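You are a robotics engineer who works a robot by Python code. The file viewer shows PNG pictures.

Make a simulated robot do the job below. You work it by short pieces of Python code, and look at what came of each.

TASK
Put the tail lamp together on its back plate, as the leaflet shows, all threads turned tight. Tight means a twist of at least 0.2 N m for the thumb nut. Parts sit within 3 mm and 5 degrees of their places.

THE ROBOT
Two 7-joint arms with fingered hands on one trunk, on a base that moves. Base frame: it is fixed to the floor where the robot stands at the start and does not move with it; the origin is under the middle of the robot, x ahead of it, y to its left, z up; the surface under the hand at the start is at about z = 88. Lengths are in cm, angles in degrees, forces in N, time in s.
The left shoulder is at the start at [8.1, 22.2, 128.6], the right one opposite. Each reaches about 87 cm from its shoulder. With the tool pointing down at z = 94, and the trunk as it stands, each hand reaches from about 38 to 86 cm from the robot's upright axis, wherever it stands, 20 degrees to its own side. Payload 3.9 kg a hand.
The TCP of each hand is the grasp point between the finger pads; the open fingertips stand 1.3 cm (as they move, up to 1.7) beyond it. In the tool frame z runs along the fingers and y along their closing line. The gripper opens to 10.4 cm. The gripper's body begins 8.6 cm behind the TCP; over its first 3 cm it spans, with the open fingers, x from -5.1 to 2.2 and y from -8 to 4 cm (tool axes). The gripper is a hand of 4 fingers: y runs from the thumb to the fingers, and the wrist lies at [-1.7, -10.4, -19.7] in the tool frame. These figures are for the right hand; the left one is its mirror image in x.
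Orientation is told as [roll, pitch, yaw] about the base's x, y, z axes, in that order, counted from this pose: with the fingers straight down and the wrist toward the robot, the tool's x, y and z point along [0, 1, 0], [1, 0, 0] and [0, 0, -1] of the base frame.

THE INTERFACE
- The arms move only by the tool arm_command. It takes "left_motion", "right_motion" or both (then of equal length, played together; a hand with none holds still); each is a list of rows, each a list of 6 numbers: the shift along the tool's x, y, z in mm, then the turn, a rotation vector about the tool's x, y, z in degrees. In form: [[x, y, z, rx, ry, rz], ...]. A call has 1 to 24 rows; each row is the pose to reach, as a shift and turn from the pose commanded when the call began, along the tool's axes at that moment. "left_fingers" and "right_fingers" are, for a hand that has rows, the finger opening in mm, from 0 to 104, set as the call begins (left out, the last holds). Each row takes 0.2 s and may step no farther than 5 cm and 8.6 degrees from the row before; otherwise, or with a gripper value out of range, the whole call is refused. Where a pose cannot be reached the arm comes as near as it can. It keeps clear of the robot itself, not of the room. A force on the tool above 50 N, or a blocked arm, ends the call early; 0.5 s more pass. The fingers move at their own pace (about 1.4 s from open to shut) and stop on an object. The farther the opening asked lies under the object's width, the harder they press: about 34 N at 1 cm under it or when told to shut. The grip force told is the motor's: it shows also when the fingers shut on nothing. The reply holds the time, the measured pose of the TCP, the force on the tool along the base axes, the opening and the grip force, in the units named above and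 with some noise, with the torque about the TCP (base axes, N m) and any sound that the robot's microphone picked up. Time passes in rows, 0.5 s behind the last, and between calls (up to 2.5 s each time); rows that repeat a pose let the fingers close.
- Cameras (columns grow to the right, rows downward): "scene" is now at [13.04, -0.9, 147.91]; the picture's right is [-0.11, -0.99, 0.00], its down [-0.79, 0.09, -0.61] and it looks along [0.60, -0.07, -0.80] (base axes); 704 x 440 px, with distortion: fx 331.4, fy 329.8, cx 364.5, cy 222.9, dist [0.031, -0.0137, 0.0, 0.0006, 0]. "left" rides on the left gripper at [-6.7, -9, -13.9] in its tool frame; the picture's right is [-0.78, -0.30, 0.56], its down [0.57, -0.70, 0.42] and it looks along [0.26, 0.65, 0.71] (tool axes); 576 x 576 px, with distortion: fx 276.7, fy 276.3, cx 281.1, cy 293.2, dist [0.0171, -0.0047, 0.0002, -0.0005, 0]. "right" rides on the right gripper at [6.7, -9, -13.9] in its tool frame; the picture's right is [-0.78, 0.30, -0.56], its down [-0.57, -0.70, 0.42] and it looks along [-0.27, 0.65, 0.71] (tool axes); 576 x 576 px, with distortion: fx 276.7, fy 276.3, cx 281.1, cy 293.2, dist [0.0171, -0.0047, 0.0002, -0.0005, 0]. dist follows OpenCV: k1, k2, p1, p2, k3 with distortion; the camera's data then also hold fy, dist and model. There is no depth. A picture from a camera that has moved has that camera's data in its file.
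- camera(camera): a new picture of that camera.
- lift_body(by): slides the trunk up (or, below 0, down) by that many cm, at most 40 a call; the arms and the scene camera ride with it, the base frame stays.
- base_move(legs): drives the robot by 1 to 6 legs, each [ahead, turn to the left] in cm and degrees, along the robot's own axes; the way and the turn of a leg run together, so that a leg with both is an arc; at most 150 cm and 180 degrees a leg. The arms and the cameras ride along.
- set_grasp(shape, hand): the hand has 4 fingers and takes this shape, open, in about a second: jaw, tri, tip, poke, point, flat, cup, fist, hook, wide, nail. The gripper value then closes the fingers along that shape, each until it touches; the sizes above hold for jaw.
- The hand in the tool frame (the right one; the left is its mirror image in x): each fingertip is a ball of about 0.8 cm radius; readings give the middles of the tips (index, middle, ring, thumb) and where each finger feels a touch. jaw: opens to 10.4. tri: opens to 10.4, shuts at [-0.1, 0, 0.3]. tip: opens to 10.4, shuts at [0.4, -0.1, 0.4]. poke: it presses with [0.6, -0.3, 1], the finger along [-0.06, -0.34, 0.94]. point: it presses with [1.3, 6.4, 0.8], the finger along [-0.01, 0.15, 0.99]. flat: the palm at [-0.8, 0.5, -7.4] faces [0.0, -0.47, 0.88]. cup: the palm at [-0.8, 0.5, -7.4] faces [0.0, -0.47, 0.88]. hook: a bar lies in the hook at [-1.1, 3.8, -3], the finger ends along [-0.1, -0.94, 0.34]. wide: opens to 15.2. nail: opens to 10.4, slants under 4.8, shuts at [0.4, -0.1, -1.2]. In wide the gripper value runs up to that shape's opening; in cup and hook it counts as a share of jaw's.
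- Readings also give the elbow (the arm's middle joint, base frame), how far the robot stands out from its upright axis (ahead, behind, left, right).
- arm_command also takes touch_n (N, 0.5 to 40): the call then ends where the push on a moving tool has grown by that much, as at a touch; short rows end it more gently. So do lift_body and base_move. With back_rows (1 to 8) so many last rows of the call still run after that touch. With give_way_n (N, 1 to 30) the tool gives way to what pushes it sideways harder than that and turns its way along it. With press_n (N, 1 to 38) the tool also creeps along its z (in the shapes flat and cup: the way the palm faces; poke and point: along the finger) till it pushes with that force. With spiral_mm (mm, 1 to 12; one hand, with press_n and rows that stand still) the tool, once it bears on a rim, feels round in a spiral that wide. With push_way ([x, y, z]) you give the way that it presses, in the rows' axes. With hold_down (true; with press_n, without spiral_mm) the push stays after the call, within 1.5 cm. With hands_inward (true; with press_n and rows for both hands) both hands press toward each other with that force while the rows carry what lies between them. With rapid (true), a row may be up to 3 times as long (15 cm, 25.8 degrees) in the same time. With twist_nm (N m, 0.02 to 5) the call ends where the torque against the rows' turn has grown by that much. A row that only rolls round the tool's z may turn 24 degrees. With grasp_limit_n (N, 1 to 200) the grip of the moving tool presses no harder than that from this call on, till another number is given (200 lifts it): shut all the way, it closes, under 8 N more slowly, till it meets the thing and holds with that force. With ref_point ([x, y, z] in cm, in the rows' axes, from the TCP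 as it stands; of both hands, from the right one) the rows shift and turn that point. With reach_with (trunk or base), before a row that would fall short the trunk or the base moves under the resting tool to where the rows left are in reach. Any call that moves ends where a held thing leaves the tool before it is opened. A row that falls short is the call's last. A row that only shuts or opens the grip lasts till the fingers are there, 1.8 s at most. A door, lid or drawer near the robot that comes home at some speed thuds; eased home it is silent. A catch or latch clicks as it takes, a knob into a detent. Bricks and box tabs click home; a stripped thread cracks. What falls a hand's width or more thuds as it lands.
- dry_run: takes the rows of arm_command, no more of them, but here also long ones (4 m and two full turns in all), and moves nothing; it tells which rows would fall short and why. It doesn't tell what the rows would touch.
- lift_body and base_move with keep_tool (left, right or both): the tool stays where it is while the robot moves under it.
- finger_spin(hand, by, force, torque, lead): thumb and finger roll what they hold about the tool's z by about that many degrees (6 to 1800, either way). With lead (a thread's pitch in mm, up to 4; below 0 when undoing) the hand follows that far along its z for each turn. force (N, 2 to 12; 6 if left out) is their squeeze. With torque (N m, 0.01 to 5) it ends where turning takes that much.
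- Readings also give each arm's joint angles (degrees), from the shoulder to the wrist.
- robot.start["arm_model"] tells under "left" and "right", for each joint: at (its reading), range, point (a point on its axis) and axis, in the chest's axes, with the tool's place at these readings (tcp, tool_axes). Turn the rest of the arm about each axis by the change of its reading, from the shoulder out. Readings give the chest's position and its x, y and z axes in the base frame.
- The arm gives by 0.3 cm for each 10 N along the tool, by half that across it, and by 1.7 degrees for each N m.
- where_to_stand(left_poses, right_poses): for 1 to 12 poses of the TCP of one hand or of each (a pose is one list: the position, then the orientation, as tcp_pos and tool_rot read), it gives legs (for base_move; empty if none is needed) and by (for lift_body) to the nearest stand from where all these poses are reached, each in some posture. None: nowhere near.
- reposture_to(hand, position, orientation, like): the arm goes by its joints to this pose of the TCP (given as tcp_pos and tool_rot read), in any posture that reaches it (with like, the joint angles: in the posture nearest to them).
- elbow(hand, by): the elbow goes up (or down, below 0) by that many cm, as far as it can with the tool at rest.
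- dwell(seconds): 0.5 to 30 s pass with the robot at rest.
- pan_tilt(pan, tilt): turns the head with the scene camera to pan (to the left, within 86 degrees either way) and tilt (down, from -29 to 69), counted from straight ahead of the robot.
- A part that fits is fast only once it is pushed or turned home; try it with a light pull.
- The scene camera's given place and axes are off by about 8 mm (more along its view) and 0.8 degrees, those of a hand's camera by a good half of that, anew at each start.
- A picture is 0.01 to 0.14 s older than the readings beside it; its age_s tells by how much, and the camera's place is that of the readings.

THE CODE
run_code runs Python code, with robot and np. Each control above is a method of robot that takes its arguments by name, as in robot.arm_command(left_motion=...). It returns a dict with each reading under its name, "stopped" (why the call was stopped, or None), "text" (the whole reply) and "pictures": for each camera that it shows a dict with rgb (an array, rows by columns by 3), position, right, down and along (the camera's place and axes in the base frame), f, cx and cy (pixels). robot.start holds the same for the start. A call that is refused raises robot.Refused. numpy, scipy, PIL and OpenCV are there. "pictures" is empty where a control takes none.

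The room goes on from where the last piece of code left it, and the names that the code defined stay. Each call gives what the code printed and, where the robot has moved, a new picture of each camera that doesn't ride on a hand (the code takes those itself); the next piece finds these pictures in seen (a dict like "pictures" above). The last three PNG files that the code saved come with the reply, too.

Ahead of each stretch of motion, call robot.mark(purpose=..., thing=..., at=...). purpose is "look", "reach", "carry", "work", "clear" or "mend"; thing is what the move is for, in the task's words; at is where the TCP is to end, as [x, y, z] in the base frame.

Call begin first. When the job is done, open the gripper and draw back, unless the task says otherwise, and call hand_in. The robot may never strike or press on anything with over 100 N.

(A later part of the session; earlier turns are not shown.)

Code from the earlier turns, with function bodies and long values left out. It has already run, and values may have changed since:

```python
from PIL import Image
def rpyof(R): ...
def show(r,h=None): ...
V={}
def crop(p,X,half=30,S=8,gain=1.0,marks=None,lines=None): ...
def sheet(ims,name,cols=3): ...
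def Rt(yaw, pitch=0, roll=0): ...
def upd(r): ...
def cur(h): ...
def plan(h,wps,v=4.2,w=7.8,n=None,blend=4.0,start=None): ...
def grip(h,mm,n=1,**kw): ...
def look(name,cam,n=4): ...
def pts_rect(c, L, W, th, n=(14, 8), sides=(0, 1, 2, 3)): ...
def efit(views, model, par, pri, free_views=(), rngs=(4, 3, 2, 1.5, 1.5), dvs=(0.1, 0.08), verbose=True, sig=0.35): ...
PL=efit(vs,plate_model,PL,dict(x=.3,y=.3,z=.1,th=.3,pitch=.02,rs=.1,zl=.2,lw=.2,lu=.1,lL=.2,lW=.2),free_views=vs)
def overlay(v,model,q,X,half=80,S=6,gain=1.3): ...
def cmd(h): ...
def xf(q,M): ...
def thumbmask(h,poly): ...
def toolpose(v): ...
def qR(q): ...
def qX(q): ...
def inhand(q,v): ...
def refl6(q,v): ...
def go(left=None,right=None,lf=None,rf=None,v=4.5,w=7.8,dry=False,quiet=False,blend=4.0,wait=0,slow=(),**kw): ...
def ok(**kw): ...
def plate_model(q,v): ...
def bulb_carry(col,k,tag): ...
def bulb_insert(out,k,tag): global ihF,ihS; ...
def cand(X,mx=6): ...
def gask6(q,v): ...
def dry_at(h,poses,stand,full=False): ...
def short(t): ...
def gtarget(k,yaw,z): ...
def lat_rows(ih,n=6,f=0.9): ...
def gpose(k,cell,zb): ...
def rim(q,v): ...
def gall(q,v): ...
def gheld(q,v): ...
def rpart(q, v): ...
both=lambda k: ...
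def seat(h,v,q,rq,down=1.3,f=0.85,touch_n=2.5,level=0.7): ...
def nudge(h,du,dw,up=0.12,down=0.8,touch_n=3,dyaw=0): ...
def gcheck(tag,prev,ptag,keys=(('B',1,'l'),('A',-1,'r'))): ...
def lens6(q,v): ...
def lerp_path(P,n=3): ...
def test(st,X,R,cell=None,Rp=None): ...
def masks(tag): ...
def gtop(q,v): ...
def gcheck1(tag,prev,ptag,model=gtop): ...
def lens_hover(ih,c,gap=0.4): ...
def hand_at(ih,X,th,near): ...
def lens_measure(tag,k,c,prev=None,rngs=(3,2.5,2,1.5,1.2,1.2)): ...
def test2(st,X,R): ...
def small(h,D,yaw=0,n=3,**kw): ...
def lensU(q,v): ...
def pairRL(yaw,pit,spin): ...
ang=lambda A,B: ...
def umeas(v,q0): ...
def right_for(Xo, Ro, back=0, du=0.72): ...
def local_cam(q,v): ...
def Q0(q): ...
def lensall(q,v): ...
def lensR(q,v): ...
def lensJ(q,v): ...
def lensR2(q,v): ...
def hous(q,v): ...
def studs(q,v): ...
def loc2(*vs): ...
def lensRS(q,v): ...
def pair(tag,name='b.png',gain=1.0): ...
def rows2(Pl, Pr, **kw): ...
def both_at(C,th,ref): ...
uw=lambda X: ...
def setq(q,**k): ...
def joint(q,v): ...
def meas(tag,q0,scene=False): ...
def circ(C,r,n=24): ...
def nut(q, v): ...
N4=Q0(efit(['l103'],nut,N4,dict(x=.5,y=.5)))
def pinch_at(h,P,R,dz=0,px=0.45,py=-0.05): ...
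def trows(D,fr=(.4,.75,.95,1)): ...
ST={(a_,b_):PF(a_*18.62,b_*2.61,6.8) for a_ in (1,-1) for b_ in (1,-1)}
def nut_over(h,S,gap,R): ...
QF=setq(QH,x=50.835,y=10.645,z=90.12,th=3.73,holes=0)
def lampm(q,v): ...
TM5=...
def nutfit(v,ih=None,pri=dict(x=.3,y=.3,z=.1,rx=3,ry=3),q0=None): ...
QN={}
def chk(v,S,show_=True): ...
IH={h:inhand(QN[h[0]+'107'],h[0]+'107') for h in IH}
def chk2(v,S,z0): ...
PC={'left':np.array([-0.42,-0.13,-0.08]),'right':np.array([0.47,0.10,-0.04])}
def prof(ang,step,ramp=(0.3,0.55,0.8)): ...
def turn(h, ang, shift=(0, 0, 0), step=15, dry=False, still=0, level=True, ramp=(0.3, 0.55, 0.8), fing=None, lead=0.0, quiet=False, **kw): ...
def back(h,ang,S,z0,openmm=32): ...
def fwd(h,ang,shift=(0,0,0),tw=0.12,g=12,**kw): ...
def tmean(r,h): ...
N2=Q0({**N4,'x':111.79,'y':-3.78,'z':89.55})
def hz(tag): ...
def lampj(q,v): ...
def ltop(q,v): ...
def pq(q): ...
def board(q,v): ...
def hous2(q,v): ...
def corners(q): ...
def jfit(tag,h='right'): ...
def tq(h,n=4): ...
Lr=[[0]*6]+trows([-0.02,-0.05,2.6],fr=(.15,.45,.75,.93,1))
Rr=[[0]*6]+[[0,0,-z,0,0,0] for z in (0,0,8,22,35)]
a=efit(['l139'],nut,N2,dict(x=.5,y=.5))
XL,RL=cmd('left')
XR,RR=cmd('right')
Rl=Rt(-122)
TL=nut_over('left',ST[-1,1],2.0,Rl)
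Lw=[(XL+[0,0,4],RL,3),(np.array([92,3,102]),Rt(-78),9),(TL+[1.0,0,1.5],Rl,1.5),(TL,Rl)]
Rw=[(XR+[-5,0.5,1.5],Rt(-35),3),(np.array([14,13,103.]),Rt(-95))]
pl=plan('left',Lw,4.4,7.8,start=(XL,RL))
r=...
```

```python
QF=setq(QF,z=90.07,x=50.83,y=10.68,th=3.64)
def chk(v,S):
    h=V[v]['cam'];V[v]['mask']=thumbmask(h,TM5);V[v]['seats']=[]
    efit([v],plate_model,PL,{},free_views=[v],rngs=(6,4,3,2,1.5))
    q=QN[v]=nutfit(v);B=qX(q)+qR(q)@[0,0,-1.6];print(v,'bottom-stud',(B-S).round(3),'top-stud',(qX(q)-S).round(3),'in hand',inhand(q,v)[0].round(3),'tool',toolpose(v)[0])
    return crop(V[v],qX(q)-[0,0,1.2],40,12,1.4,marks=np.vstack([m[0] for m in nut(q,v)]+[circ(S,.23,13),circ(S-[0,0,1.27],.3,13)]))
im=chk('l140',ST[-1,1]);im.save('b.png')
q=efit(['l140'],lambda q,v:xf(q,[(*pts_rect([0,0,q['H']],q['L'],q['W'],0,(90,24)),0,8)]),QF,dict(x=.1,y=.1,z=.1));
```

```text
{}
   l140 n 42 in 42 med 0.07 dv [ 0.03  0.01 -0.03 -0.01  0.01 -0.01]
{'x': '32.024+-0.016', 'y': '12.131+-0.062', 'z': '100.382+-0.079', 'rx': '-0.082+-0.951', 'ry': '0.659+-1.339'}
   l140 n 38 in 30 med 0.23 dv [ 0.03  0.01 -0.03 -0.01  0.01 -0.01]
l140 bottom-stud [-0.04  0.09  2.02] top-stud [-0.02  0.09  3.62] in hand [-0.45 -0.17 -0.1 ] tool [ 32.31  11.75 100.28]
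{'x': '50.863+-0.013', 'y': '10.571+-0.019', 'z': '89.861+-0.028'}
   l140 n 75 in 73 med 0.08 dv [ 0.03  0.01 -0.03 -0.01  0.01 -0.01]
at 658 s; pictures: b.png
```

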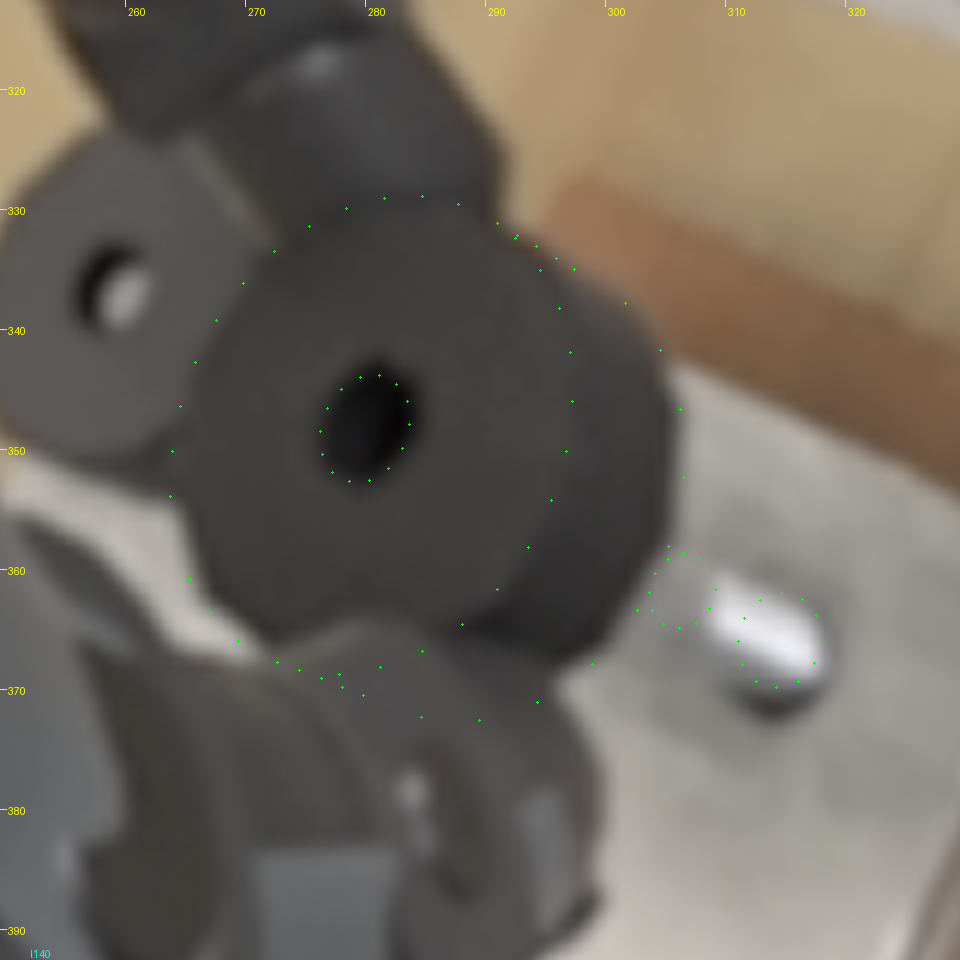

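```python
def lower(h,d,zs,**kw):
    X,R=cur(h);rows=[np.r_[10*R.T@(np.array([d[0],d[1],0])*min(1,(i+1)/2)+[0,0,-z]),0,0,0].round(3).tolist() for i,z in enumerate(zs)]
    r=upd(robot.arm_command(**{h+'_motion':rows},**kw));show(r,h);return r
r=lower('left',[0.025,-0.08],[0.3,0.8,1.3,1.65,1.85,2.0,2.15,2.3,2.5,2.7,2.85,3.0,3.1,3.2],touch_n=3)
look('l141','left');chk('l141',ST[-1,1]).save('b.png')
```

```text
{'clock': 660.1, 'stopped': "stopped in row 9 (left hand): the force on the tool changed by as much as was asked; the commanded pose now lies on the row's line, as far along as the tool got", 'robot x, y, heading': [58.31, 52.62, -85.6], 'chest position': [58.41, 52.58, 134.94]}
left pos [32.26 11.52 98.24] rot [   0.    -0.2 -121.9] F [ 0.3 -0.7  1.9] T [0.02 0.02 0.02] gap 1.98 grip 8.6 q [ 74.8  -1.9 -96.6  86.7  30.9 -63.9  87. ]
  > left_touch: [[-0.84, 1.13, 0.4], -, -, [0.03, -1.33, 0.25]]
  > left joints allow a turn about the tool's z of: [50.0, -30.0]
  > stops so far: 1
  > stopped in row 9 (left hand): the force on the tool changed by as much as was asked; the commanded pose now lies on the row's line, as far along as the tool got
{}
   l141 n 42 in 42 med 0.08 dv [ 0.06 -0.11 -0.03  0.02  0.01 -0.01]
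{'x': '31.993+-0.015', 'y': '11.863+-0.062', 'z': '98.293+-0.078', 'rx': '-0.154+-0.936', 'ry': '0.279+-1.264'}
   l141 n 39 in 33 med 0.23 dv [ 0.06 -0.11 -0.03  0.02  0.01 -0.01]
l141 bottom-stud [-0.06 -0.18 -0.07] top-stud [-0.05 -0.18  1.53] in hand [-0.44 -0.14 -0.1 ] tool [32.3  11.52 98.19]
at 660 s; pictures: scene, b.png
```

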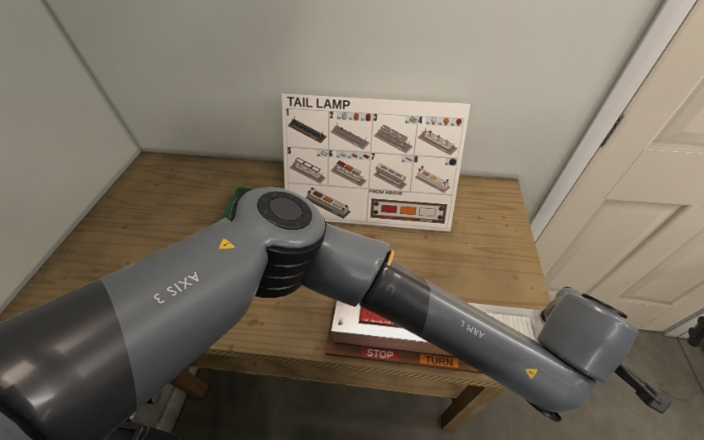

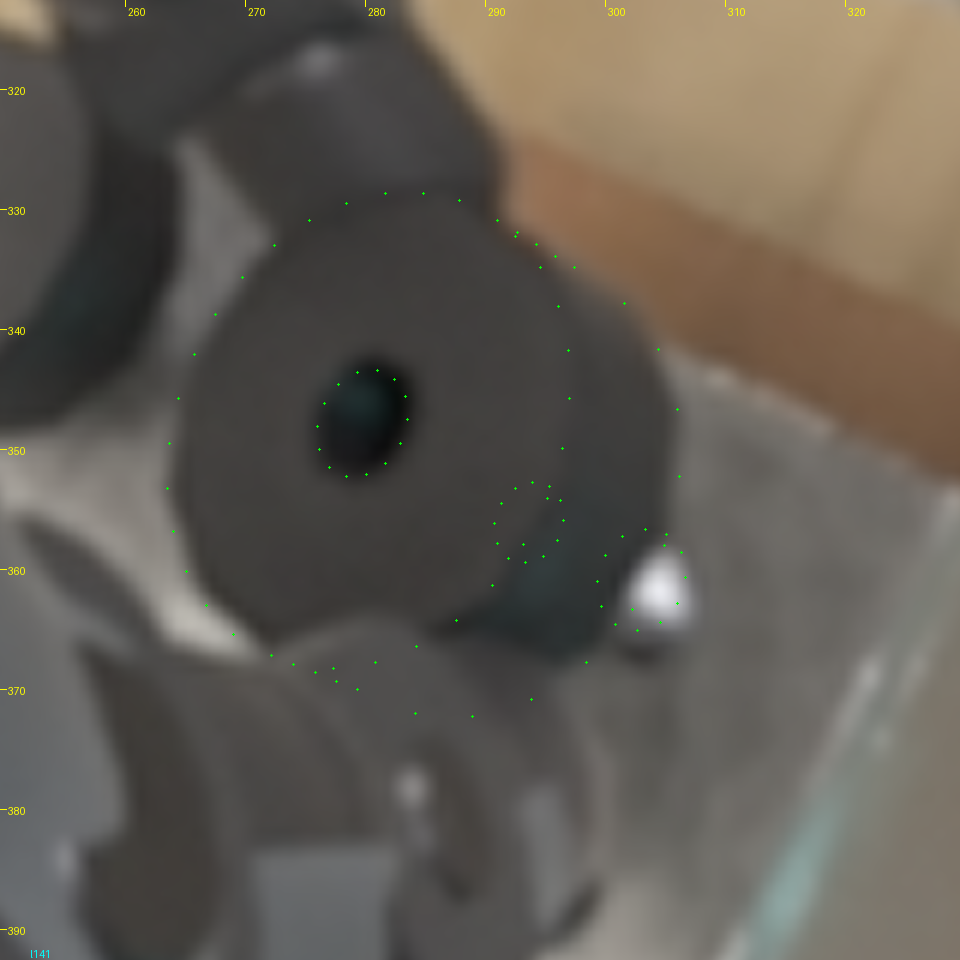

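```python
r=lower('left',[0.05,0.17],[-0.12,-0.12,0.0,0.15,0.3,0.5,0.7,0.85,1.0,1.1,1.2],touch_n=3.5)
look('l142','left');chk('l142',ST[-1,1]).save('b.png')
```

```text
{'clock': 663.0, 'stopped': "stopped in row 11 (left hand): the force on the tool changed by as much as was asked; the commanded pose now lies on the row's line, as far along as the tool got", 'robot x, y, heading': [58.31, 52.62, -85.6], 'chest position': [58.43, 52.57, 134.94]}
left pos [32.49 11.6  97.31] rot [   0.    -0.3 -121.9] F [ 2.5 -0.9  2.2] T [ 0.    0.   -0.01] gap 2.01 grip 8.8 q [ 73.8  -2.2 -97.4  85.9  29.9 -63.3  87.3]
  > left_touch: [[-0.79, 1.09, 0.38], -, -, [-0.05, -1.27, 0.27]]
  > left joints allow a turn about the tool's z of: [50.0, -30.0]
  > stops so far: 1
  > stopped in row 11 (left hand): the force on the tool changed by as much as was asked; the commanded pose now lies on the row's line, as far along as the tool got
{}
   l142 n 42 in 42 med 0.05 dv [-0.03  0.    0.03  0.   -0.01 -0.  ]
{'x': '32.106+-0.019', 'y': '11.986+-0.067', 'z': '97.446+-0.084', 'rx': '-1.067+-0.989', 'ry': '0.079+-1.560'}
   l142 n 35 in 28 med 0.26 dv [-0.03  0.    0.03  0.   -0.01 -0.  ]
l142 bottom-stud [ 0.06 -0.08 -0.92] top-stud [ 0.06 -0.05  0.68] in hand [-0.47 -0.17 -0.11] tool [32.42 11.6  97.34]
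at 663 s; pictures: scene, b.png
```

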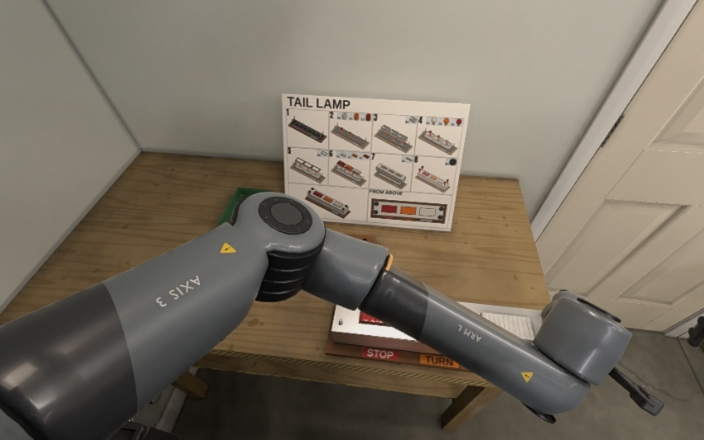

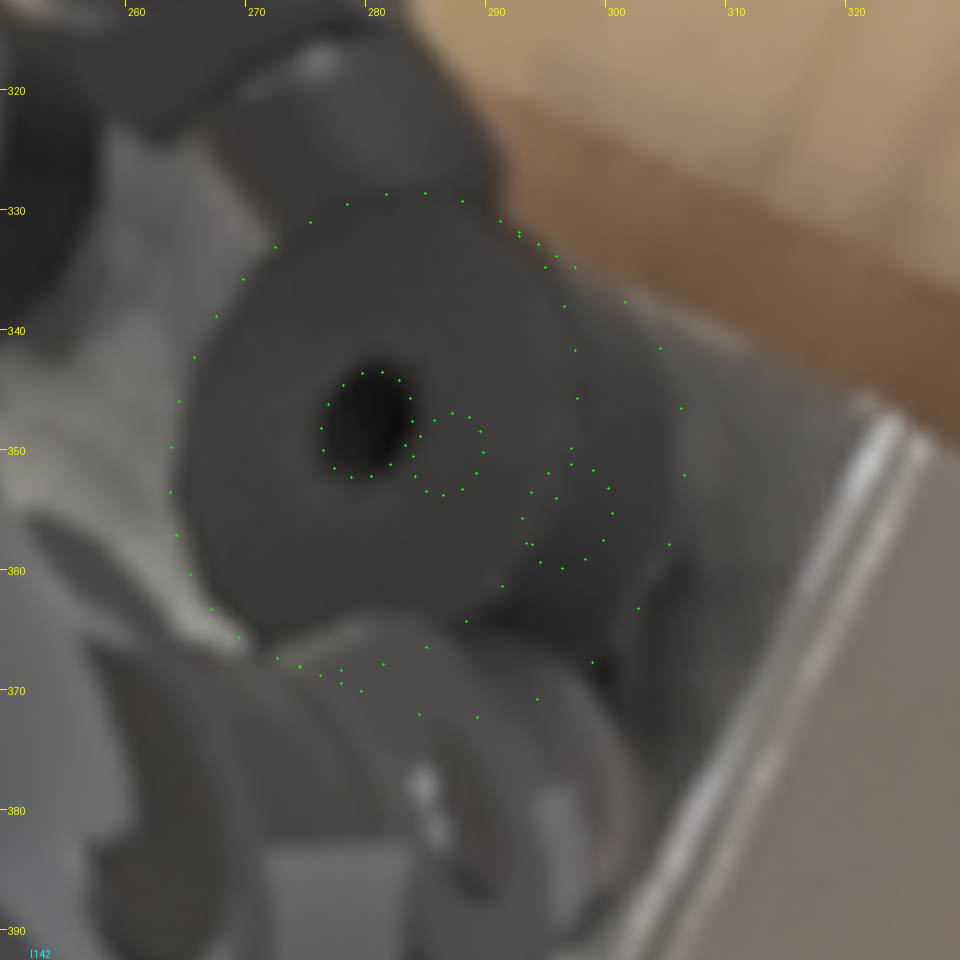

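```python
N1=Q0({**N4,'x':121.2,'y':14.6,'z':89.55})
for v in ('l99','l107','l100'):
    m=V[v].pop('mask',None);efit([v],nut,N1,dict(x=.5,y=.5));V[v]['mask']=m
XL,RL=cmd('left');XR,RR=cmd('right')
RL1=Rt(-55);G1=pinch_at('left',[N1['x'],N1['y'],89.45],RL1,px=0.44,py=-0.17)
Lw=[(XL+[0,0,4],RL,1.5),(np.array([80,10,102.]),Rt(-85),8),(G1+[-8,-1,10],Rt(-60),6),(G1+[0,0,2.6],RL1)]
for y0 in (88,60):
    Rr=Rt(y0);TR=ST[-1,1]+[0,0,0.68+3.2]-Rr@PC['right']
    Rw=[(np.array([20,13,104.]),Rt(-30),4),(TR+[-3,0,2],Rt(y0-25),3),(TR,Rr)]
    print(y0,TR);ok(left=Lw,right=Rw,v=4.4)
pl=plan('left',Lw,4.4,7.8,start=(XL,RL));print(np.array([np.r_[a[0],rpyof(a[1])[2]] for a in pl]).round(1)[[0,1,2,3,-5,-4,-3,-2,-1]])
```

```text
{'x': '121.371+-0.031', 'y': '14.681+-0.016'}
   l99 n 61 in 54 med 0.24 dv [ 0.01  0.03 -0.01 -0.01  0.    0.  ]
{'x': '121.591+-0.033', 'y': '14.667+-0.015'}
   l107 n 59 in 49 med 0.20 dv [-0.02  0.08 -0.15 -0.04  0.02  0.01]
{'x': '120.859+-0.126', 'y': '14.863+-0.066'}
   l100 n 8 in 3 med 0.91 dv [-0.04  0.02 -0.01 -0.   -0.02 -0.01]
88 [ 32.48  12.05 100.61]
26 rows: right hand would fall short: row 23, 24 (row 23: the arm would meet the robot's body; short by 0.2 cm and 91.0 degrees; another posture of the arm reaches the last pose; with reach_with the robot looks for a place from which the rows are in reach)
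left fingertips at the last pose, as now bent (base frame): [[121.9, 12.9, 91.7], [122.4, 15.6, 97.9], [123.9, 16.8, 98.5], [120.6, 16.3, 91.8]]
right fingertips at the last pose, as now bent (base frame): [[31.7, 14.6, 100.2], [33.6, 11.6, 105.2], [35.5, 11.3, 106.0], [32.4, 9.4, 100.3]]
60 [ 32.44  11.85 100.61]
24 rows: every row is in reach
left fingertips at the last pose, as now bent (base frame): [[121.9, 12.9, 91.7], [122.4, 15.6, 97.9], [123.9, 16.8, 98.5], [120.6, 16.3, 91.8]]
right fingertips at the last pose, as now bent (base frame): [[32.9, 14.5, 100.2], [33.2, 11.0, 105.2], [34.7, 9.7, 106.0], [31.1, 9.5, 100.3]]
[[  32.4   11.7   99.  -122. ]
 [  34.1   11.6  101.3 -120.7]
 [  38.4   11.5  101.3 -117.3]
 [  42.7   11.3  101.4 -114. ]
 [ 111.2   13.5   99.3  -61.9]
 [ 115.1   13.9   97.6  -59.1]
 [ 118.5   14.3   95.   -57. ]
 [ 120.6   14.6   93.   -55.7]
 [ 121.7   14.7   92.   -55. ]]
at 663 s; pictures: scene
```

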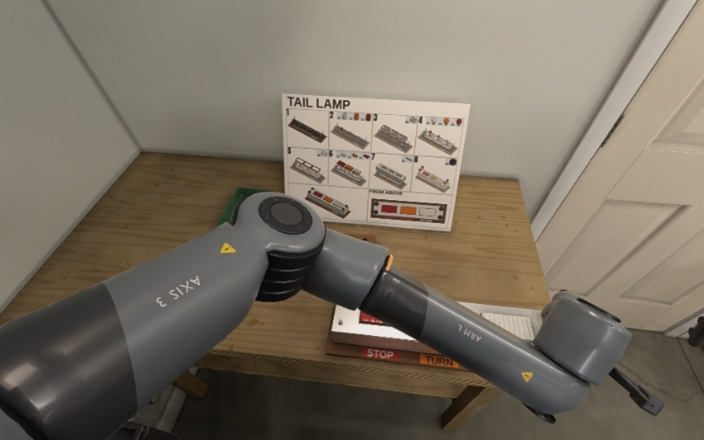

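```python
Rr=Rt(62);TR=ST[-1,1]+[0,0,0.68+2.8]-Rr@PC['right']
Rw=[(np.array([20,13,104.]),Rt(-30),4),(TR+[-3,0,2],Rt(37),3),(TR,Rr)]
if ok(left=Lw,right=Rw,v=4.4):
    robot.mark(purpose='clear',thing='thumb nut',at=(XL+[0,0,4]).round(1).tolist())
    r=grip('left',36)
    robot.mark(purpose='reach',thing='thumb nut',at=(TR-[0,0,2.8]).round(1).tolist())
    r=go(left=Lw,right=Rw,v=4.4)
    look('l143','left');look('r143','right');pair('143',gain=1.2)
    a=efit(['l143'],nut,N1,dict(x=.5,y=.5),rngs=(8,6,4,3,2,1.5));print(inhand(a,'l143')[0])
    V['r143']['mask']=thumbmask('right',TM5)
    b=efit(['r143'],nut,setq(N4,x=ST[-1,1][0],y=ST[-1,1][1],z=97.45,pol=0),dict(x=.5,y=.5),rngs=(8,6,4,3,2,1.5));print(inhand(b,'r143')[0])
    sheet([overlay('l143',nut,a,qX(a),50,8,1.6),overlay('r143',nut,b,qX(b),50,8,1.6)],'a.png',2)
```

```text
24 rows: every row is in reach
left fingertips at the last pose, as now bent (base frame): [[121.9, 12.9, 91.7], [122.4, 15.6, 97.9], [123.9, 16.8, 98.5], [120.6, 16.3, 91.8]]
right fingertips at the last pose, as now bent (base frame): [[32.8, 14.5, 99.8], [33.2, 11.0, 104.8], [34.8, 9.8, 105.6], [31.2, 9.5, 99.9]]
{'clock': 664.4, 'stopped': None, 'robot x, y, heading': [58.31, 52.62, -85.6], 'chest position': [58.39, 52.56, 134.94]}
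left pos [32.5  11.72 97.26] rot [   0.1   -0.2 -121.9] F [ 0.5 -0.1 -0.6] T [-0.01 -0.03  0.  ] gap 3.61 grip 0.0 q [ 73.8  -2.3 -97.5  85.9  29.9 -63.3  87.3]
  > left_mean force: [0.02, -0.03, 0.57]
  > right_mean force: [0.0, -0.1, 0.06]
  > left joints allow a turn about the tool's z of: [50.0, -30.0]
  > stops so far: 1
tips [[-0.9, 2.52, 0.39], [1.13, -0.35, -4.62], [3.01, -0.65, -5.48], [0.01, -2.73, 0.29]]
{'clock': 669.8, 'stopped': None, 'robot x, y, heading': [58.31, 52.62, -85.6], 'chest position': [58.36, 52.47, 135.17]}
left pos [121.6   14.74  91.91] rot [ -0.1   0.1 -55. ] F [ 0.4 -0.1 -0.1] T [0.   0.01 0.  ] gap 3.59 grip 0.0 q [ 36.3 100.2 -98.2  89.6 -18.4 -10.  143.8]
right pos [ 32.45  11.85 100.07] rot [-0.2  0.  62.2] F [-0.9  0.1 -0.3] T [-0.02  0.    0.04] gap 3.6 grip 0.1 q [ 49.2  81.  -75.7  93.9 -62.3  83.8  47.2]
  > left joints allow a turn about the tool's z of: [0.0, -160.0]
  > right joints allow a turn about the tool's z of: [100.0, -230.0]
  > stops so far: 1
24 rows; off by {'left': array([-0.06,  0.03, -0.14]), 'right': array([ 0.  , -0.01, -0.14])} elbows [110.03, 44.82, 138.48] [11.73, 27.87, 133.89]
{'x': '121.218+-0.010', 'y': '14.541+-0.008'}
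   l143 n 61 in 53 med 0.25 dv None
[-0.42 -0.09  2.48]
{'x': '32.226+-0.010', 'y': '12.078+-0.009'}
   r143 n 59 in 47 med 0.23 dv None
[0.39 0.3  2.96]
at 670 s; pictures: scene, b.png, a.png
```

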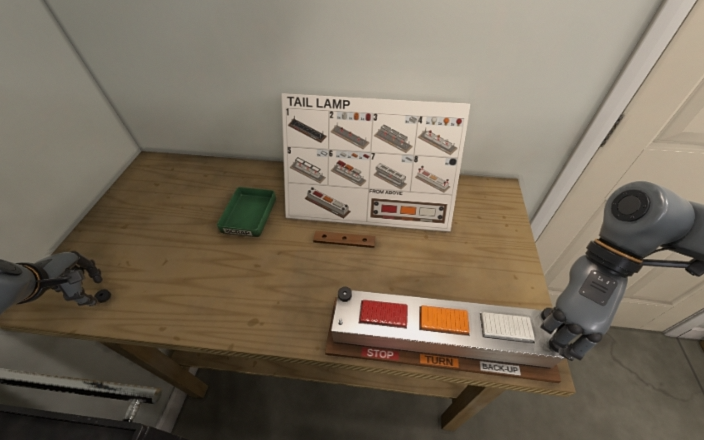

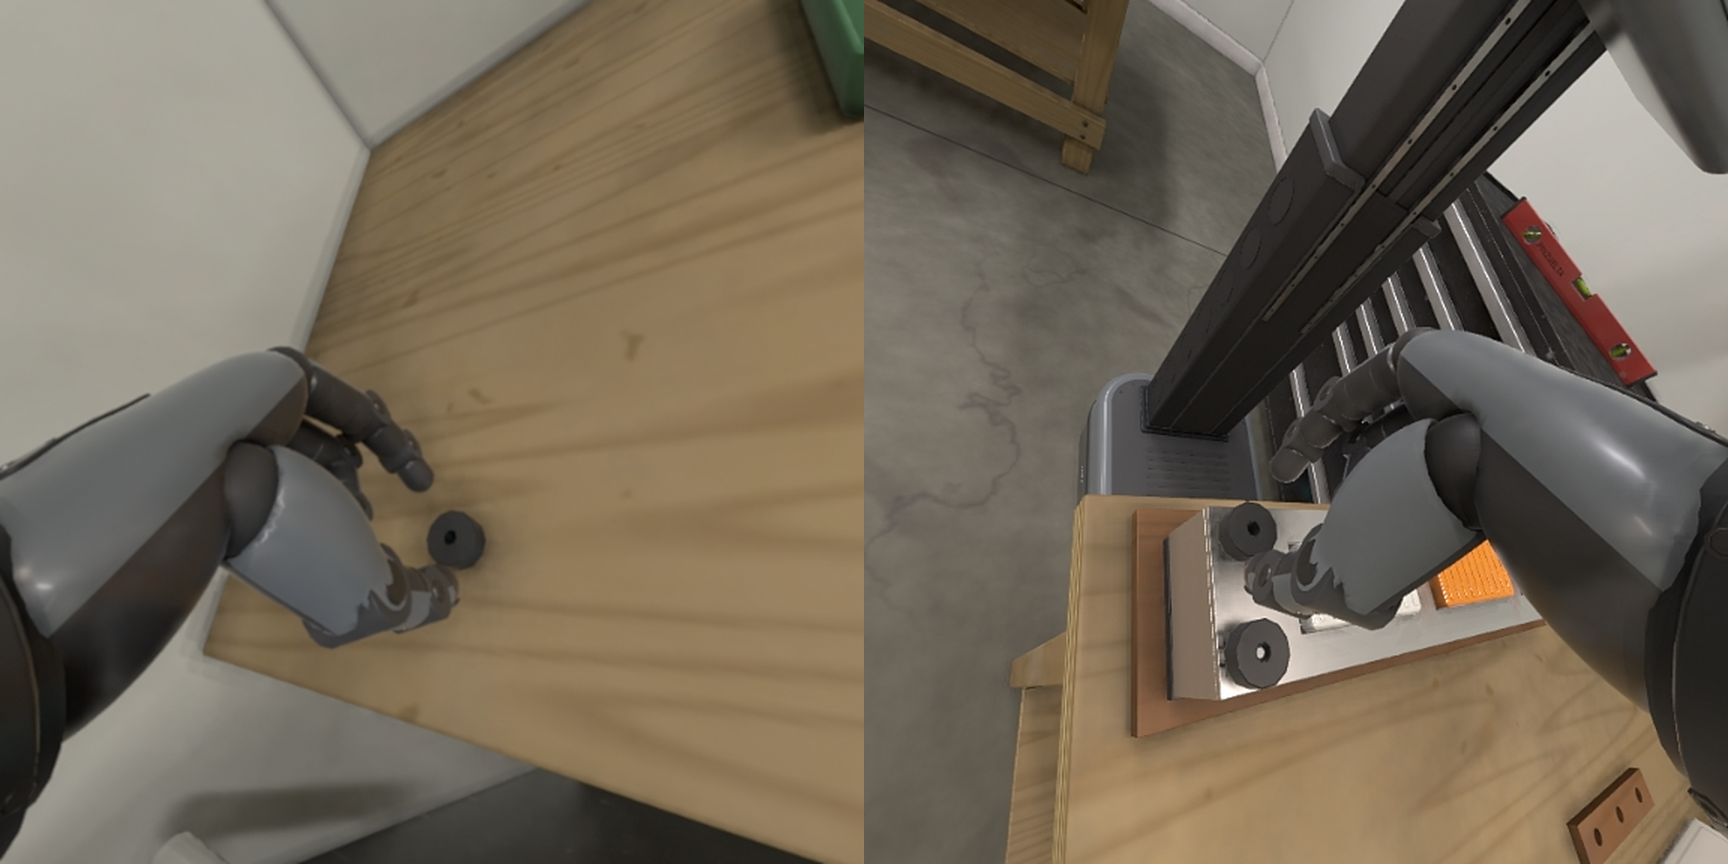

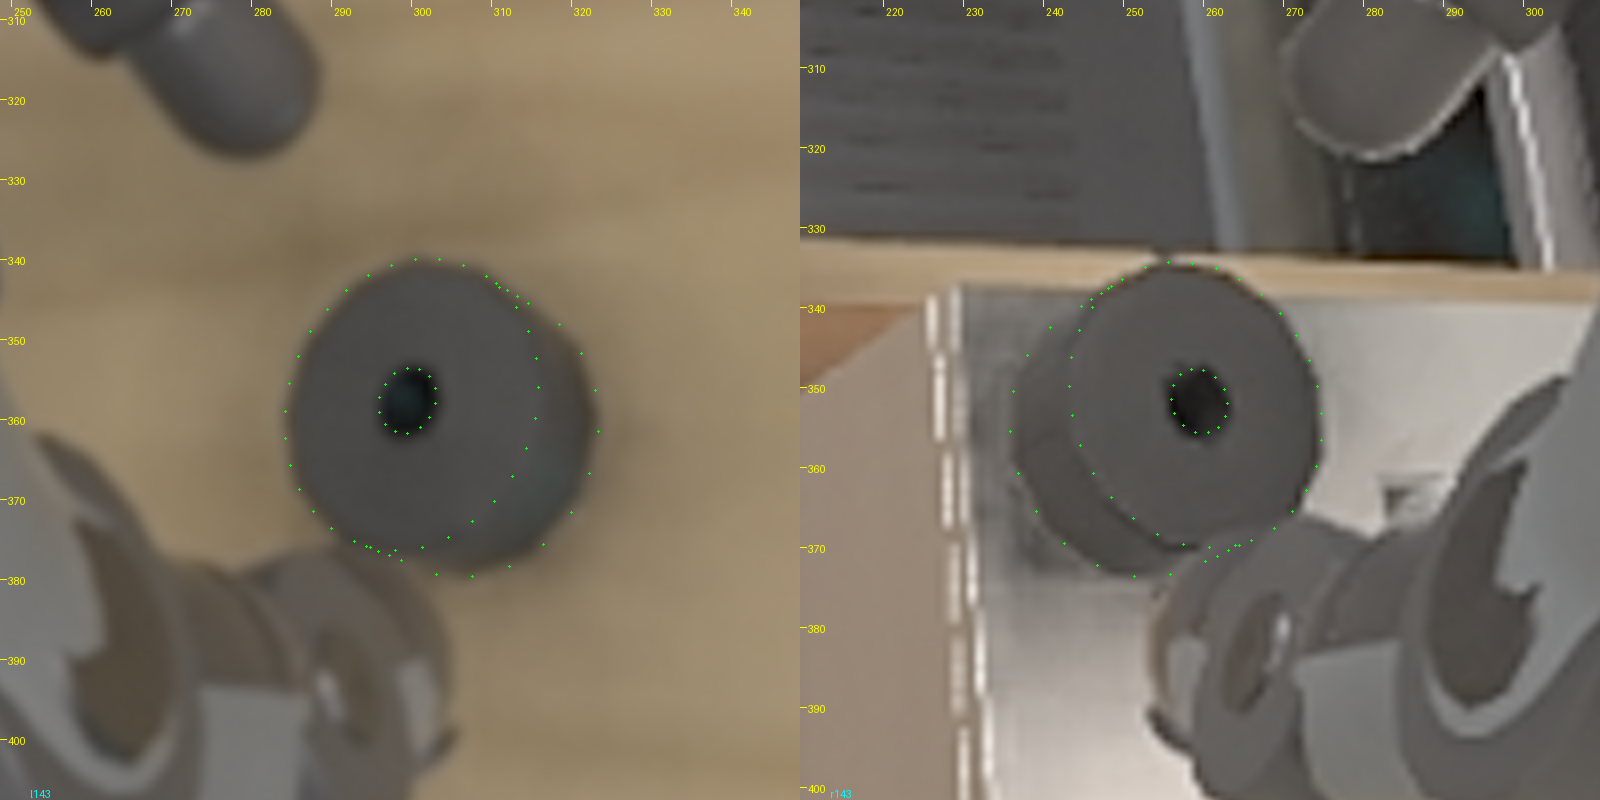

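```python
def drystroke(h,dz,angs):
    rows=[[0,0,10*dz,0,0,0]];a0=0
    for a in angs:
        n=int(np.ceil(abs(a-a0)/45));rows+=[[0,0,10*dz,0,0,float(x)] for x in np.linspace(a0,a,n+1)[1:]];a0=a
    d=robot.dry_run(**{h+'_motion':rows},ref_point=PC[h].tolist());print(angs,len(rows),d['text'].split('\n')[0][:400])
for angs in ([100],[150],[200],[240],[240,0],[100,-140],[100,-140,100]): drystroke('right',2.8,angs)
print(robot.start['arm_model']['right'])
```

```text
[100] 4 every row is in reach
[150] 5 every row is in reach
[200] 6 every row is in reach
[240] 7 every row is in reach
[240, 0] 13 every row is in reach
[100, -140] 10 every row is in reach
[100, -140, 100] 16 every row is in reach
{'at': [20.98, 22.69, -20.1, 138.11, 13.01, -114.57, 37.29], 'range': [[-66.0, 170.0], [-23.0, 147.0], [-147.0, 147.0], [2.0, 144.0], [-164.0, 164.0], [-115.0, 115.0], [-172.0, 172.0]], 'point': [[6.98, -15.36, 0.01], [7.71, -22.27, 0.14], [10.81, -25.45, -7.32], [20.67, -31.62, -24.15], [26.93, -25.41, -17.06], [37.5, -17.54, 2.97], [40.81, -17.54, -1.43]], 'axis': [[0.0, -0.9554, 0.2955], [-0.9336, -0.1058, -0.3423], [0.3566, -0.3661, -0.8595], [0.2885, -0.8319, 0.4741], [0.3278, 0.551, 0.7674], [0.4837, -0.7956, 0.3647], [0.6018, -0.0003, -0.7987]], 'slides': [False, False, False, False, False, False, False], 'tcp': [47.95, -15.86, -16.69], 'tool_axes': [[0.0003, 1.0, -0.0001], [1.0, -0.0003, 0.0], [0.0, -0.0001, -1.0]]}
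at 670 s; pictures: scene
```

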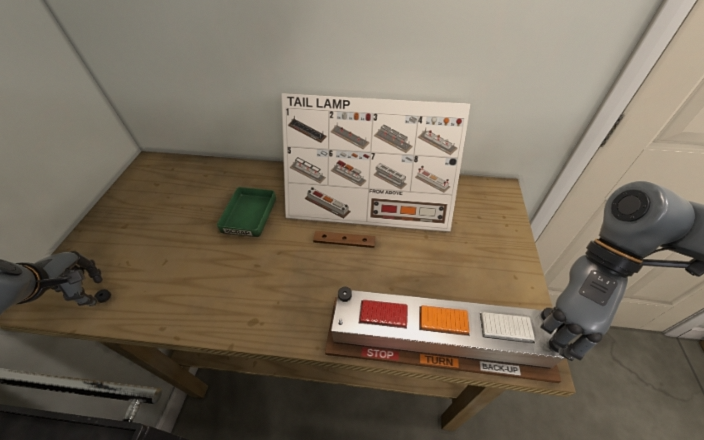

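```python
r=upd(robot.arm_command(right_motion=trows([0.0,0.03,2.8],fr=(.15,.45,.75,.93,1)),right_fingers=33,touch_n=3.5));show(r,'right')
look('r144','right');V['r144']['mask']=thumbmask('right',TM5)
n=nutfit('r144',ih=(np.array([0.42,0.2,0.1]),IH['right'][1]),pri=dict(x=.3,y=.3,z=.15,rx=2,ry=2));ih=inhand(n,'r144')[0];print(ih)
overlay('r144',nut,n,qX(n),50,8,1.6).save('a.png')
if not r['stopped'] and np.linalg.norm(ih[:2]-[0.43,0.2])<0.2:
    robot.mark(purpose='work',thing='thumb nut',at=(cur('right')[0]-[0,0,0.45]).round(1).tolist())
    r=upd(robot.arm_command(right_motion=[[0]*6],right_fingers=0,grasp_limit_n=13))
    r=turn('right',95,press_n=4,twist_nm=0.2,step=10);print(cmd('right')[0])
```

```text
{'clock': 671.4, 'stopped': None, 'robot x, y, heading': [58.31, 52.62, -85.6], 'chest position': [58.38, 52.46, 135.17]}
right pos [32.58 11.87 97.29] rot [-0.2  0.  62. ] F [-0.5  0.2 -0.6] T [0.03 0.   0.01] gap 3.43 grip 0.1 q [ 47.6  78.2 -76.7  91.1 -63.6  81.9  45.9]
  > right joints allow a turn about the tool's z of: [110.0, -230.0]
  > stops so far: 1
{'x': '32.082+-0.061', 'y': '11.984+-0.040', 'z': '97.410+-0.092', 'rx': '3.069+-1.212', 'ry': '0.404+-0.892'}
   r144 n 47 in 35 med 0.37 dv None
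[0.47 0.19 0.08]
{'clock': 675.6, 'stopped': None, 'robot x, y, heading': [58.31, 52.62, -85.6], 'chest position': [58.45, 52.59, 134.98]}
right pos [31.92 11.7  97.3 ] rot [  0.    0.3 -32.9] F [2.1 0.4 2.3] T [0.01 0.02 0.02] gap 2.28 grip 13.0 q [ 24.3 103.2 -73.5 117.5 -33.6  15.1  92.9]
  > right_touch: [[0.84, 1.14, 0.36], -, -, [-0.11, -1.36, 0.18]]
  > right joints allow a turn about the tool's z of: [10.0, -320.0]
  > stops so far: 1
   tips [0.8, 1.71, 0.45] [-0.11, -1.96, 0.16] axis [32.13 12.09 97.34]
[31.85 11.63 97.15]
at 676 s; pictures: scene, a.png
```

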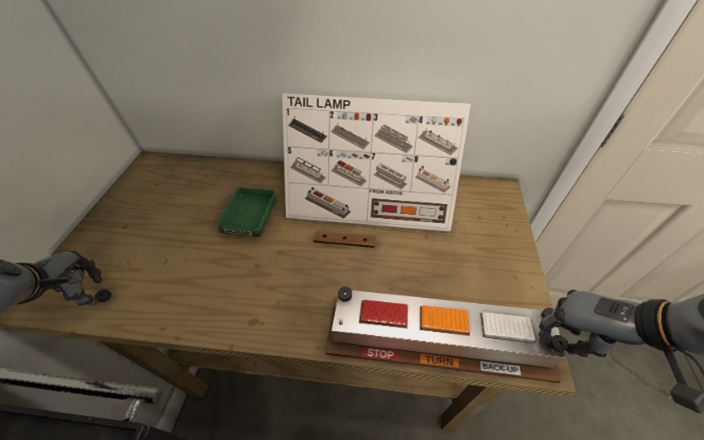

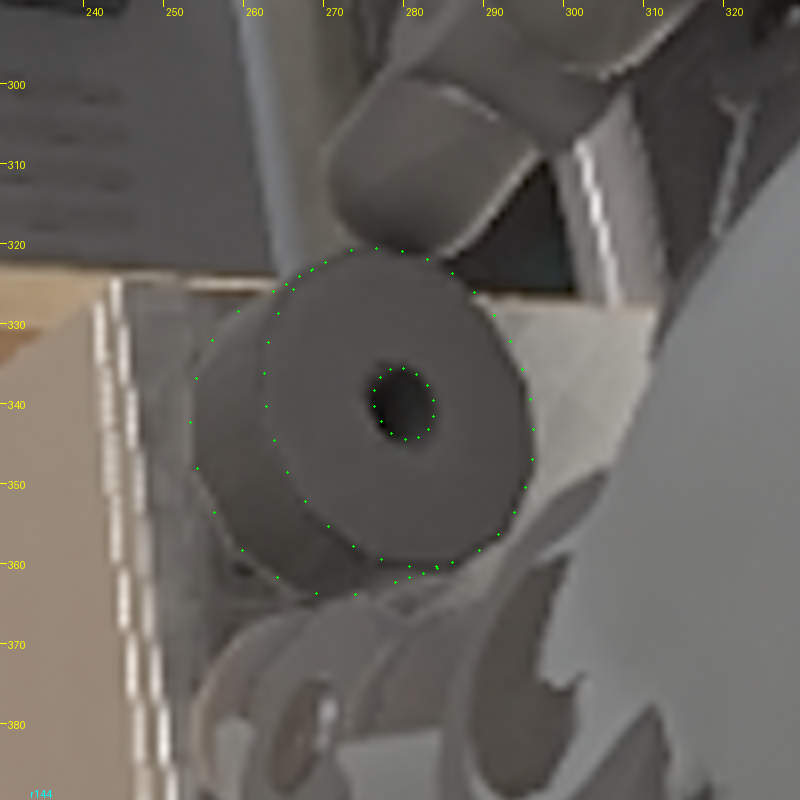

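```python
NV=[145]
def nlook(h,S):
    import io,contextlib
    v=h[0]+str(NV[0]);NV[0]+=1;look(v,h);V[v]['mask']=thumbmask(h,TM5)
    with contextlib.redirect_stdout(io.StringIO()):
        n=nutfit(v,ih=(PC[h]*[1,0,0]+[0,.2 if h=='right' else -.15,.1 if h=='right' else -.1],IH[h][1]),pri=dict(x=.2,y=.2,z=.15,rx=2,ry=2))
    print('   ',v,'nut',qX(n).round(2),'in hand',inhand(n,v)[0].round(2));return v,n
def backs(h,ang,shift=(0,0,0),mm=32):
    r=turn(h,-ang,shift,fing=mm,quiet=True,touch_n=5);print('back',r['stopped'],r[h+'_tcp_pos'],r[h+'_tool_rot'],'F',r[h+'_wrist_force'],r.get(h+'_touch'),r[h+'_joint angles']);return r
if turn('right',-235,dry=True):
    r=backs('right',235,(0,0,-0.2));v,n=nlook('right',ST[-1,1])
    Image.fromarray((255*(np.clip(V[v]['rgb'],0,255)/255)**(1/1.3)).astype(np.uint8)).resize((1000,1000)).save('a.png')
    if not r['stopped'] and np.linalg.norm(inhand(n,v)[0][:2]-[0.43,0.2])<0.25 and turn('right',235,dry=True):
        r=upd(robot.arm_command(right_motion=[[0]*6],right_fingers=0,grasp_limit_n=13))
        r=turn('right',235,press_n=3,twist_nm=0.2);print(cmd('right')[0])
```

```text
19 every row is in reach
right fingertips at the last pose, as now bent (base frame): [[30.6, 11.0, 96.7], [31.6, 13.5, 102.8], [31.2, 15.4, 103.5], [33.6, 13.2, 96.9]]
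back None [31.9, 12.53, 97.38] [-0.1, 0.1, -158.1] F [0.1, -0.3, 0.3] None [65.7, 78.4, -94.1, 125.7, -131.2, 90.0, -36.0]
    r145 nut [31.93 12.13 97.29] in hand [0.41 0.36 0.07]
19 every row is in reach
right fingertips at the last pose, as now bent (base frame): [[34.3, 11.1, 96.9], [30.9, 10.9, 101.9], [29.6, 9.5, 102.7], [29.8, 12.9, 97.0]]
{'clock': 686.4, 'stopped': None, 'robot x, y, heading': [58.31, 52.62, -85.6], 'chest position': [58.55, 52.69, 134.91]}
right pos [31.84 11.61 97.27] rot [  0.3  -0.3 -33.1] F [0.2 0.4 3.3] T [ 0.03 -0.02  0.05] gap 2.14 grip 12.6 q [ 17.1 102.6 -65.9 117.1 -34.4  15.6  93.6]
  > right_touch: [[0.75, 1.25, 0.48], -, -, [-0.09, -1.24, 0.32]]
  > right joints allow a turn about the tool's z of: [10.0, -320.0]
  > stops so far: 1
   tips [0.8, 1.72, 0.42] [-0.1, -1.88, 0.31] axis [32.05 11.99 97.31]
[31.88 11.64 97.1 ]
at 686 s; pictures: scene, a.png
```

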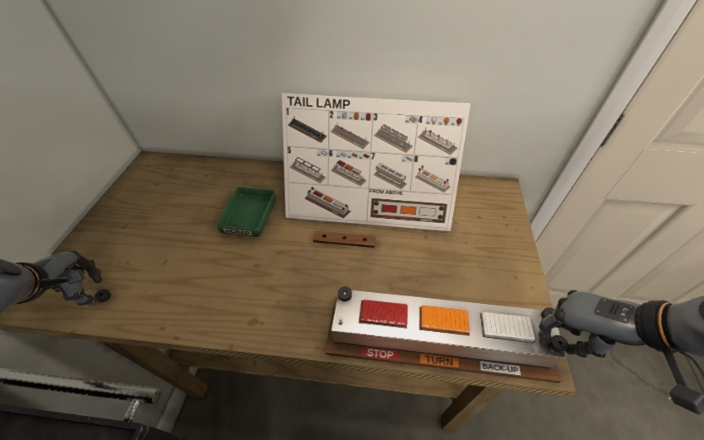

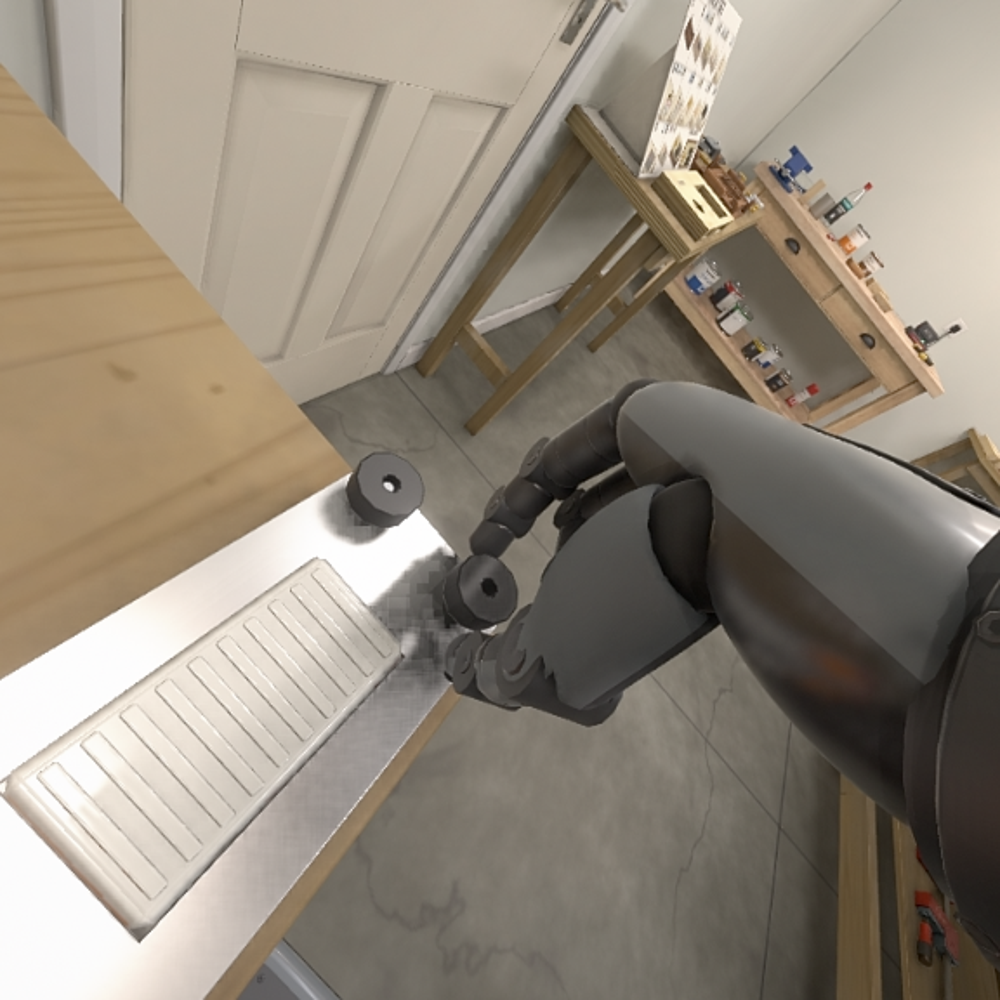

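```python
ANG=255 if turn('right',-255,dry=True) else 235
for k in range(5):
    r=backs('right',ANG,(0,0,-0.17) if k==0 else (0,0,0));v,n=nlook('right',ST[-1,1])
    if r['stopped'] or np.linalg.norm(inhand(n,v)[0][:2]-[0.43,0.2])>0.3: break
    r=fwd('right',ANG,tw=0.25,g=18)
    if r['stopped'] or r['right_ft_torque'][2]>0.17: break
crop(V[v],[250,320],70,7,1.5).save('a.png')
```

```text
20 every row is in reach
right fingertips at the last pose, as now bent (base frame): [[31.1, 10.6, 96.7], [31.3, 13.4, 102.8], [30.1, 14.8, 103.5], [33.1, 13.7, 96.8]]
back None [31.79, 12.45, 97.22] [-0.2, 0.0, -138.0] F [-0.1, -0.1, 0.6] None [62.4, 84.7, -93.7, 131.8, -143.1, 81.3, -50.9]
    r146 nut [31.94 12.02 97.36] in hand [0.53 0.33 0.03]
   fwd: None [31.86, 11.53, 97.15] [0.3, 0.0, -33.3] gap 2.03 grip 17.7 F [-1.0, 0.1, 0.5] T [0.0, 0.0, 0.02] [0.81, 1.64, 0.39] [0.0, -1.68, 0.21]
back None [31.78, 12.42, 97.16] [0.1, -0.2, -137.9] F [-0.3, -0.5, -0.3] None [61.4, 85.2, -92.4, 132.2, -143.4, 81.5, -51.2]
    r147 nut [31.94 12.01 97.24] in hand [0.49 0.25 0.05]
   fwd: None [31.73, 11.62, 97.11] [0.1, -0.2, -33.2] gap 2.11 grip 18.6 F [-0.6, 0.5, -0.7] T [0.01, 0.01, 0.05] [0.79, 1.53, 0.38] [-0.1, -1.83, 0.32]
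back None [31.76, 12.34, 97.0] [-0.2, -0.2, -138.0] F [0.9, 0.0, 0.0] None [59.4, 83.9, -91.4, 131.0, -144.3, 81.8, -51.1]
    r148 nut [31.74 11.95 97.  ] in hand [0.4  0.34 0.07]
   fwd: None [31.83, 11.6, 97.07] [0.0, -0.2, -33.0] gap 2.05 grip 17.6 F [-0.6, 1.7, 0.4] T [-0.03, -0.04, 0.03] [0.78, 1.58, 0.43] [0.05, -1.86, 0.22]
back None [31.79, 12.47, 97.07] [-0.3, -0.1, -138.1] F [0.2, -0.3, -0.6] None [58.1, 83.8, -90.2, 130.8, -144.6, 81.9, -51.4]
    r149 nut [31.81 11.98 97.02] in hand [0.47 0.27 0.08]
   fwd: None [31.97, 11.48, 97.03] [0.1, 0.3, -32.8] gap 2.04 grip 17.9 F [-0.8, 0.6, 0.1] T [0.01, 0.01, 0.13] [0.83, 1.6, 0.18] [-0.25, -1.81, 0.3]
back None [31.81, 12.48, 97.0] [-0.1, 0.0, -138.0] F [-0.3, 0.6, 0.1] None [56.3, 83.9, -88.3, 130.9, -144.9, 82.2, -52.0]
    r150 nut [31.82 11.97 96.97] in hand [0.43 0.29 0.06]
   fwd: stopped in row 12 (right hand): the torque grew by the amount asked; the commanded pose is now the measured one [32.7, 12.13, 97.0] [0.1, -0.1, 89.2] gap 2.02 grip 17.7 F [1.8, 1.3, 0.3] T [0.04, 0.03, 0.23] [0.83, 1.62, 0.39] [-0.08, -1.79, 0.13]
at 739 s; pictures: scene, a.png
```

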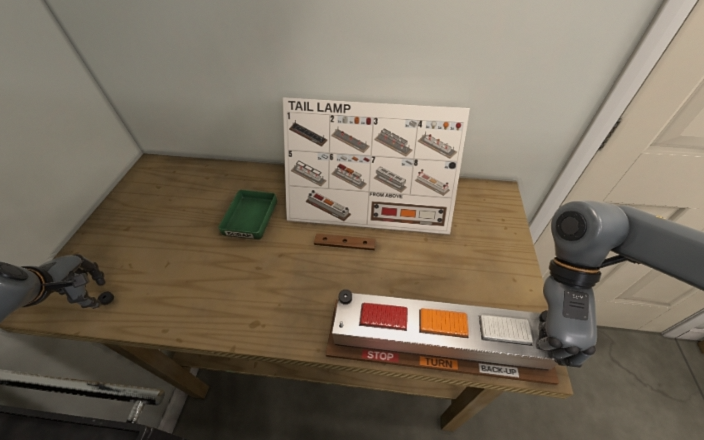

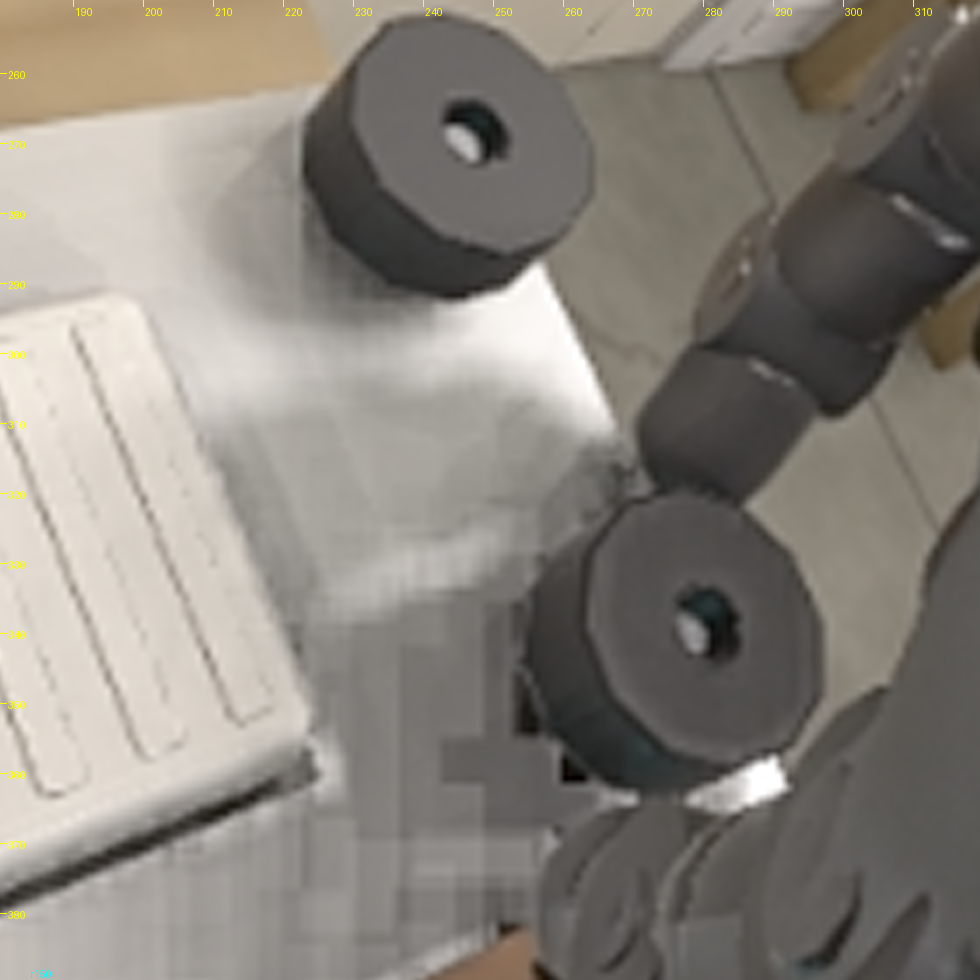

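```python
r=turn('right',115,step=5.5,ramp=(.6,),fing=0,grasp_limit_n=25,twist_nm=0.2,lead=0.1);tq('right',2)
```

```text
{'clock': 745.7, 'stopped': None, 'robot x, y, heading': [58.31, 52.62, -85.6], 'chest position': [58.52, 52.11, 136.03]}
right pos [31.86 10.68 97.01] rot [ -0.6  -0.2 -27.1] F [  3.1 -17.3  -0.1] T [-0.05 -0.08 -0.17] gap 1.19 grip 25.1 q [  4.7  95.9 -49.2 110.6 -45.7  23.9  97.4]
  > right_touch: [[0.89, 0.82, 0.26], -, -, [-0.12, -0.26, -0.19]]
  > right joints allow a turn about the tool's z of: [20.0, -320.0]
  > stops so far: 1
   tips [0.85, 1.09, 0.24] [-0.5, -0.4, -0.06] axis [32.03 11.09 97.05]
Tz [-0.1  -0.12] mean -0.110 about the nut -0.065 F [  4.  -16.4   0. ]
at 747 s; pictures: scene
```

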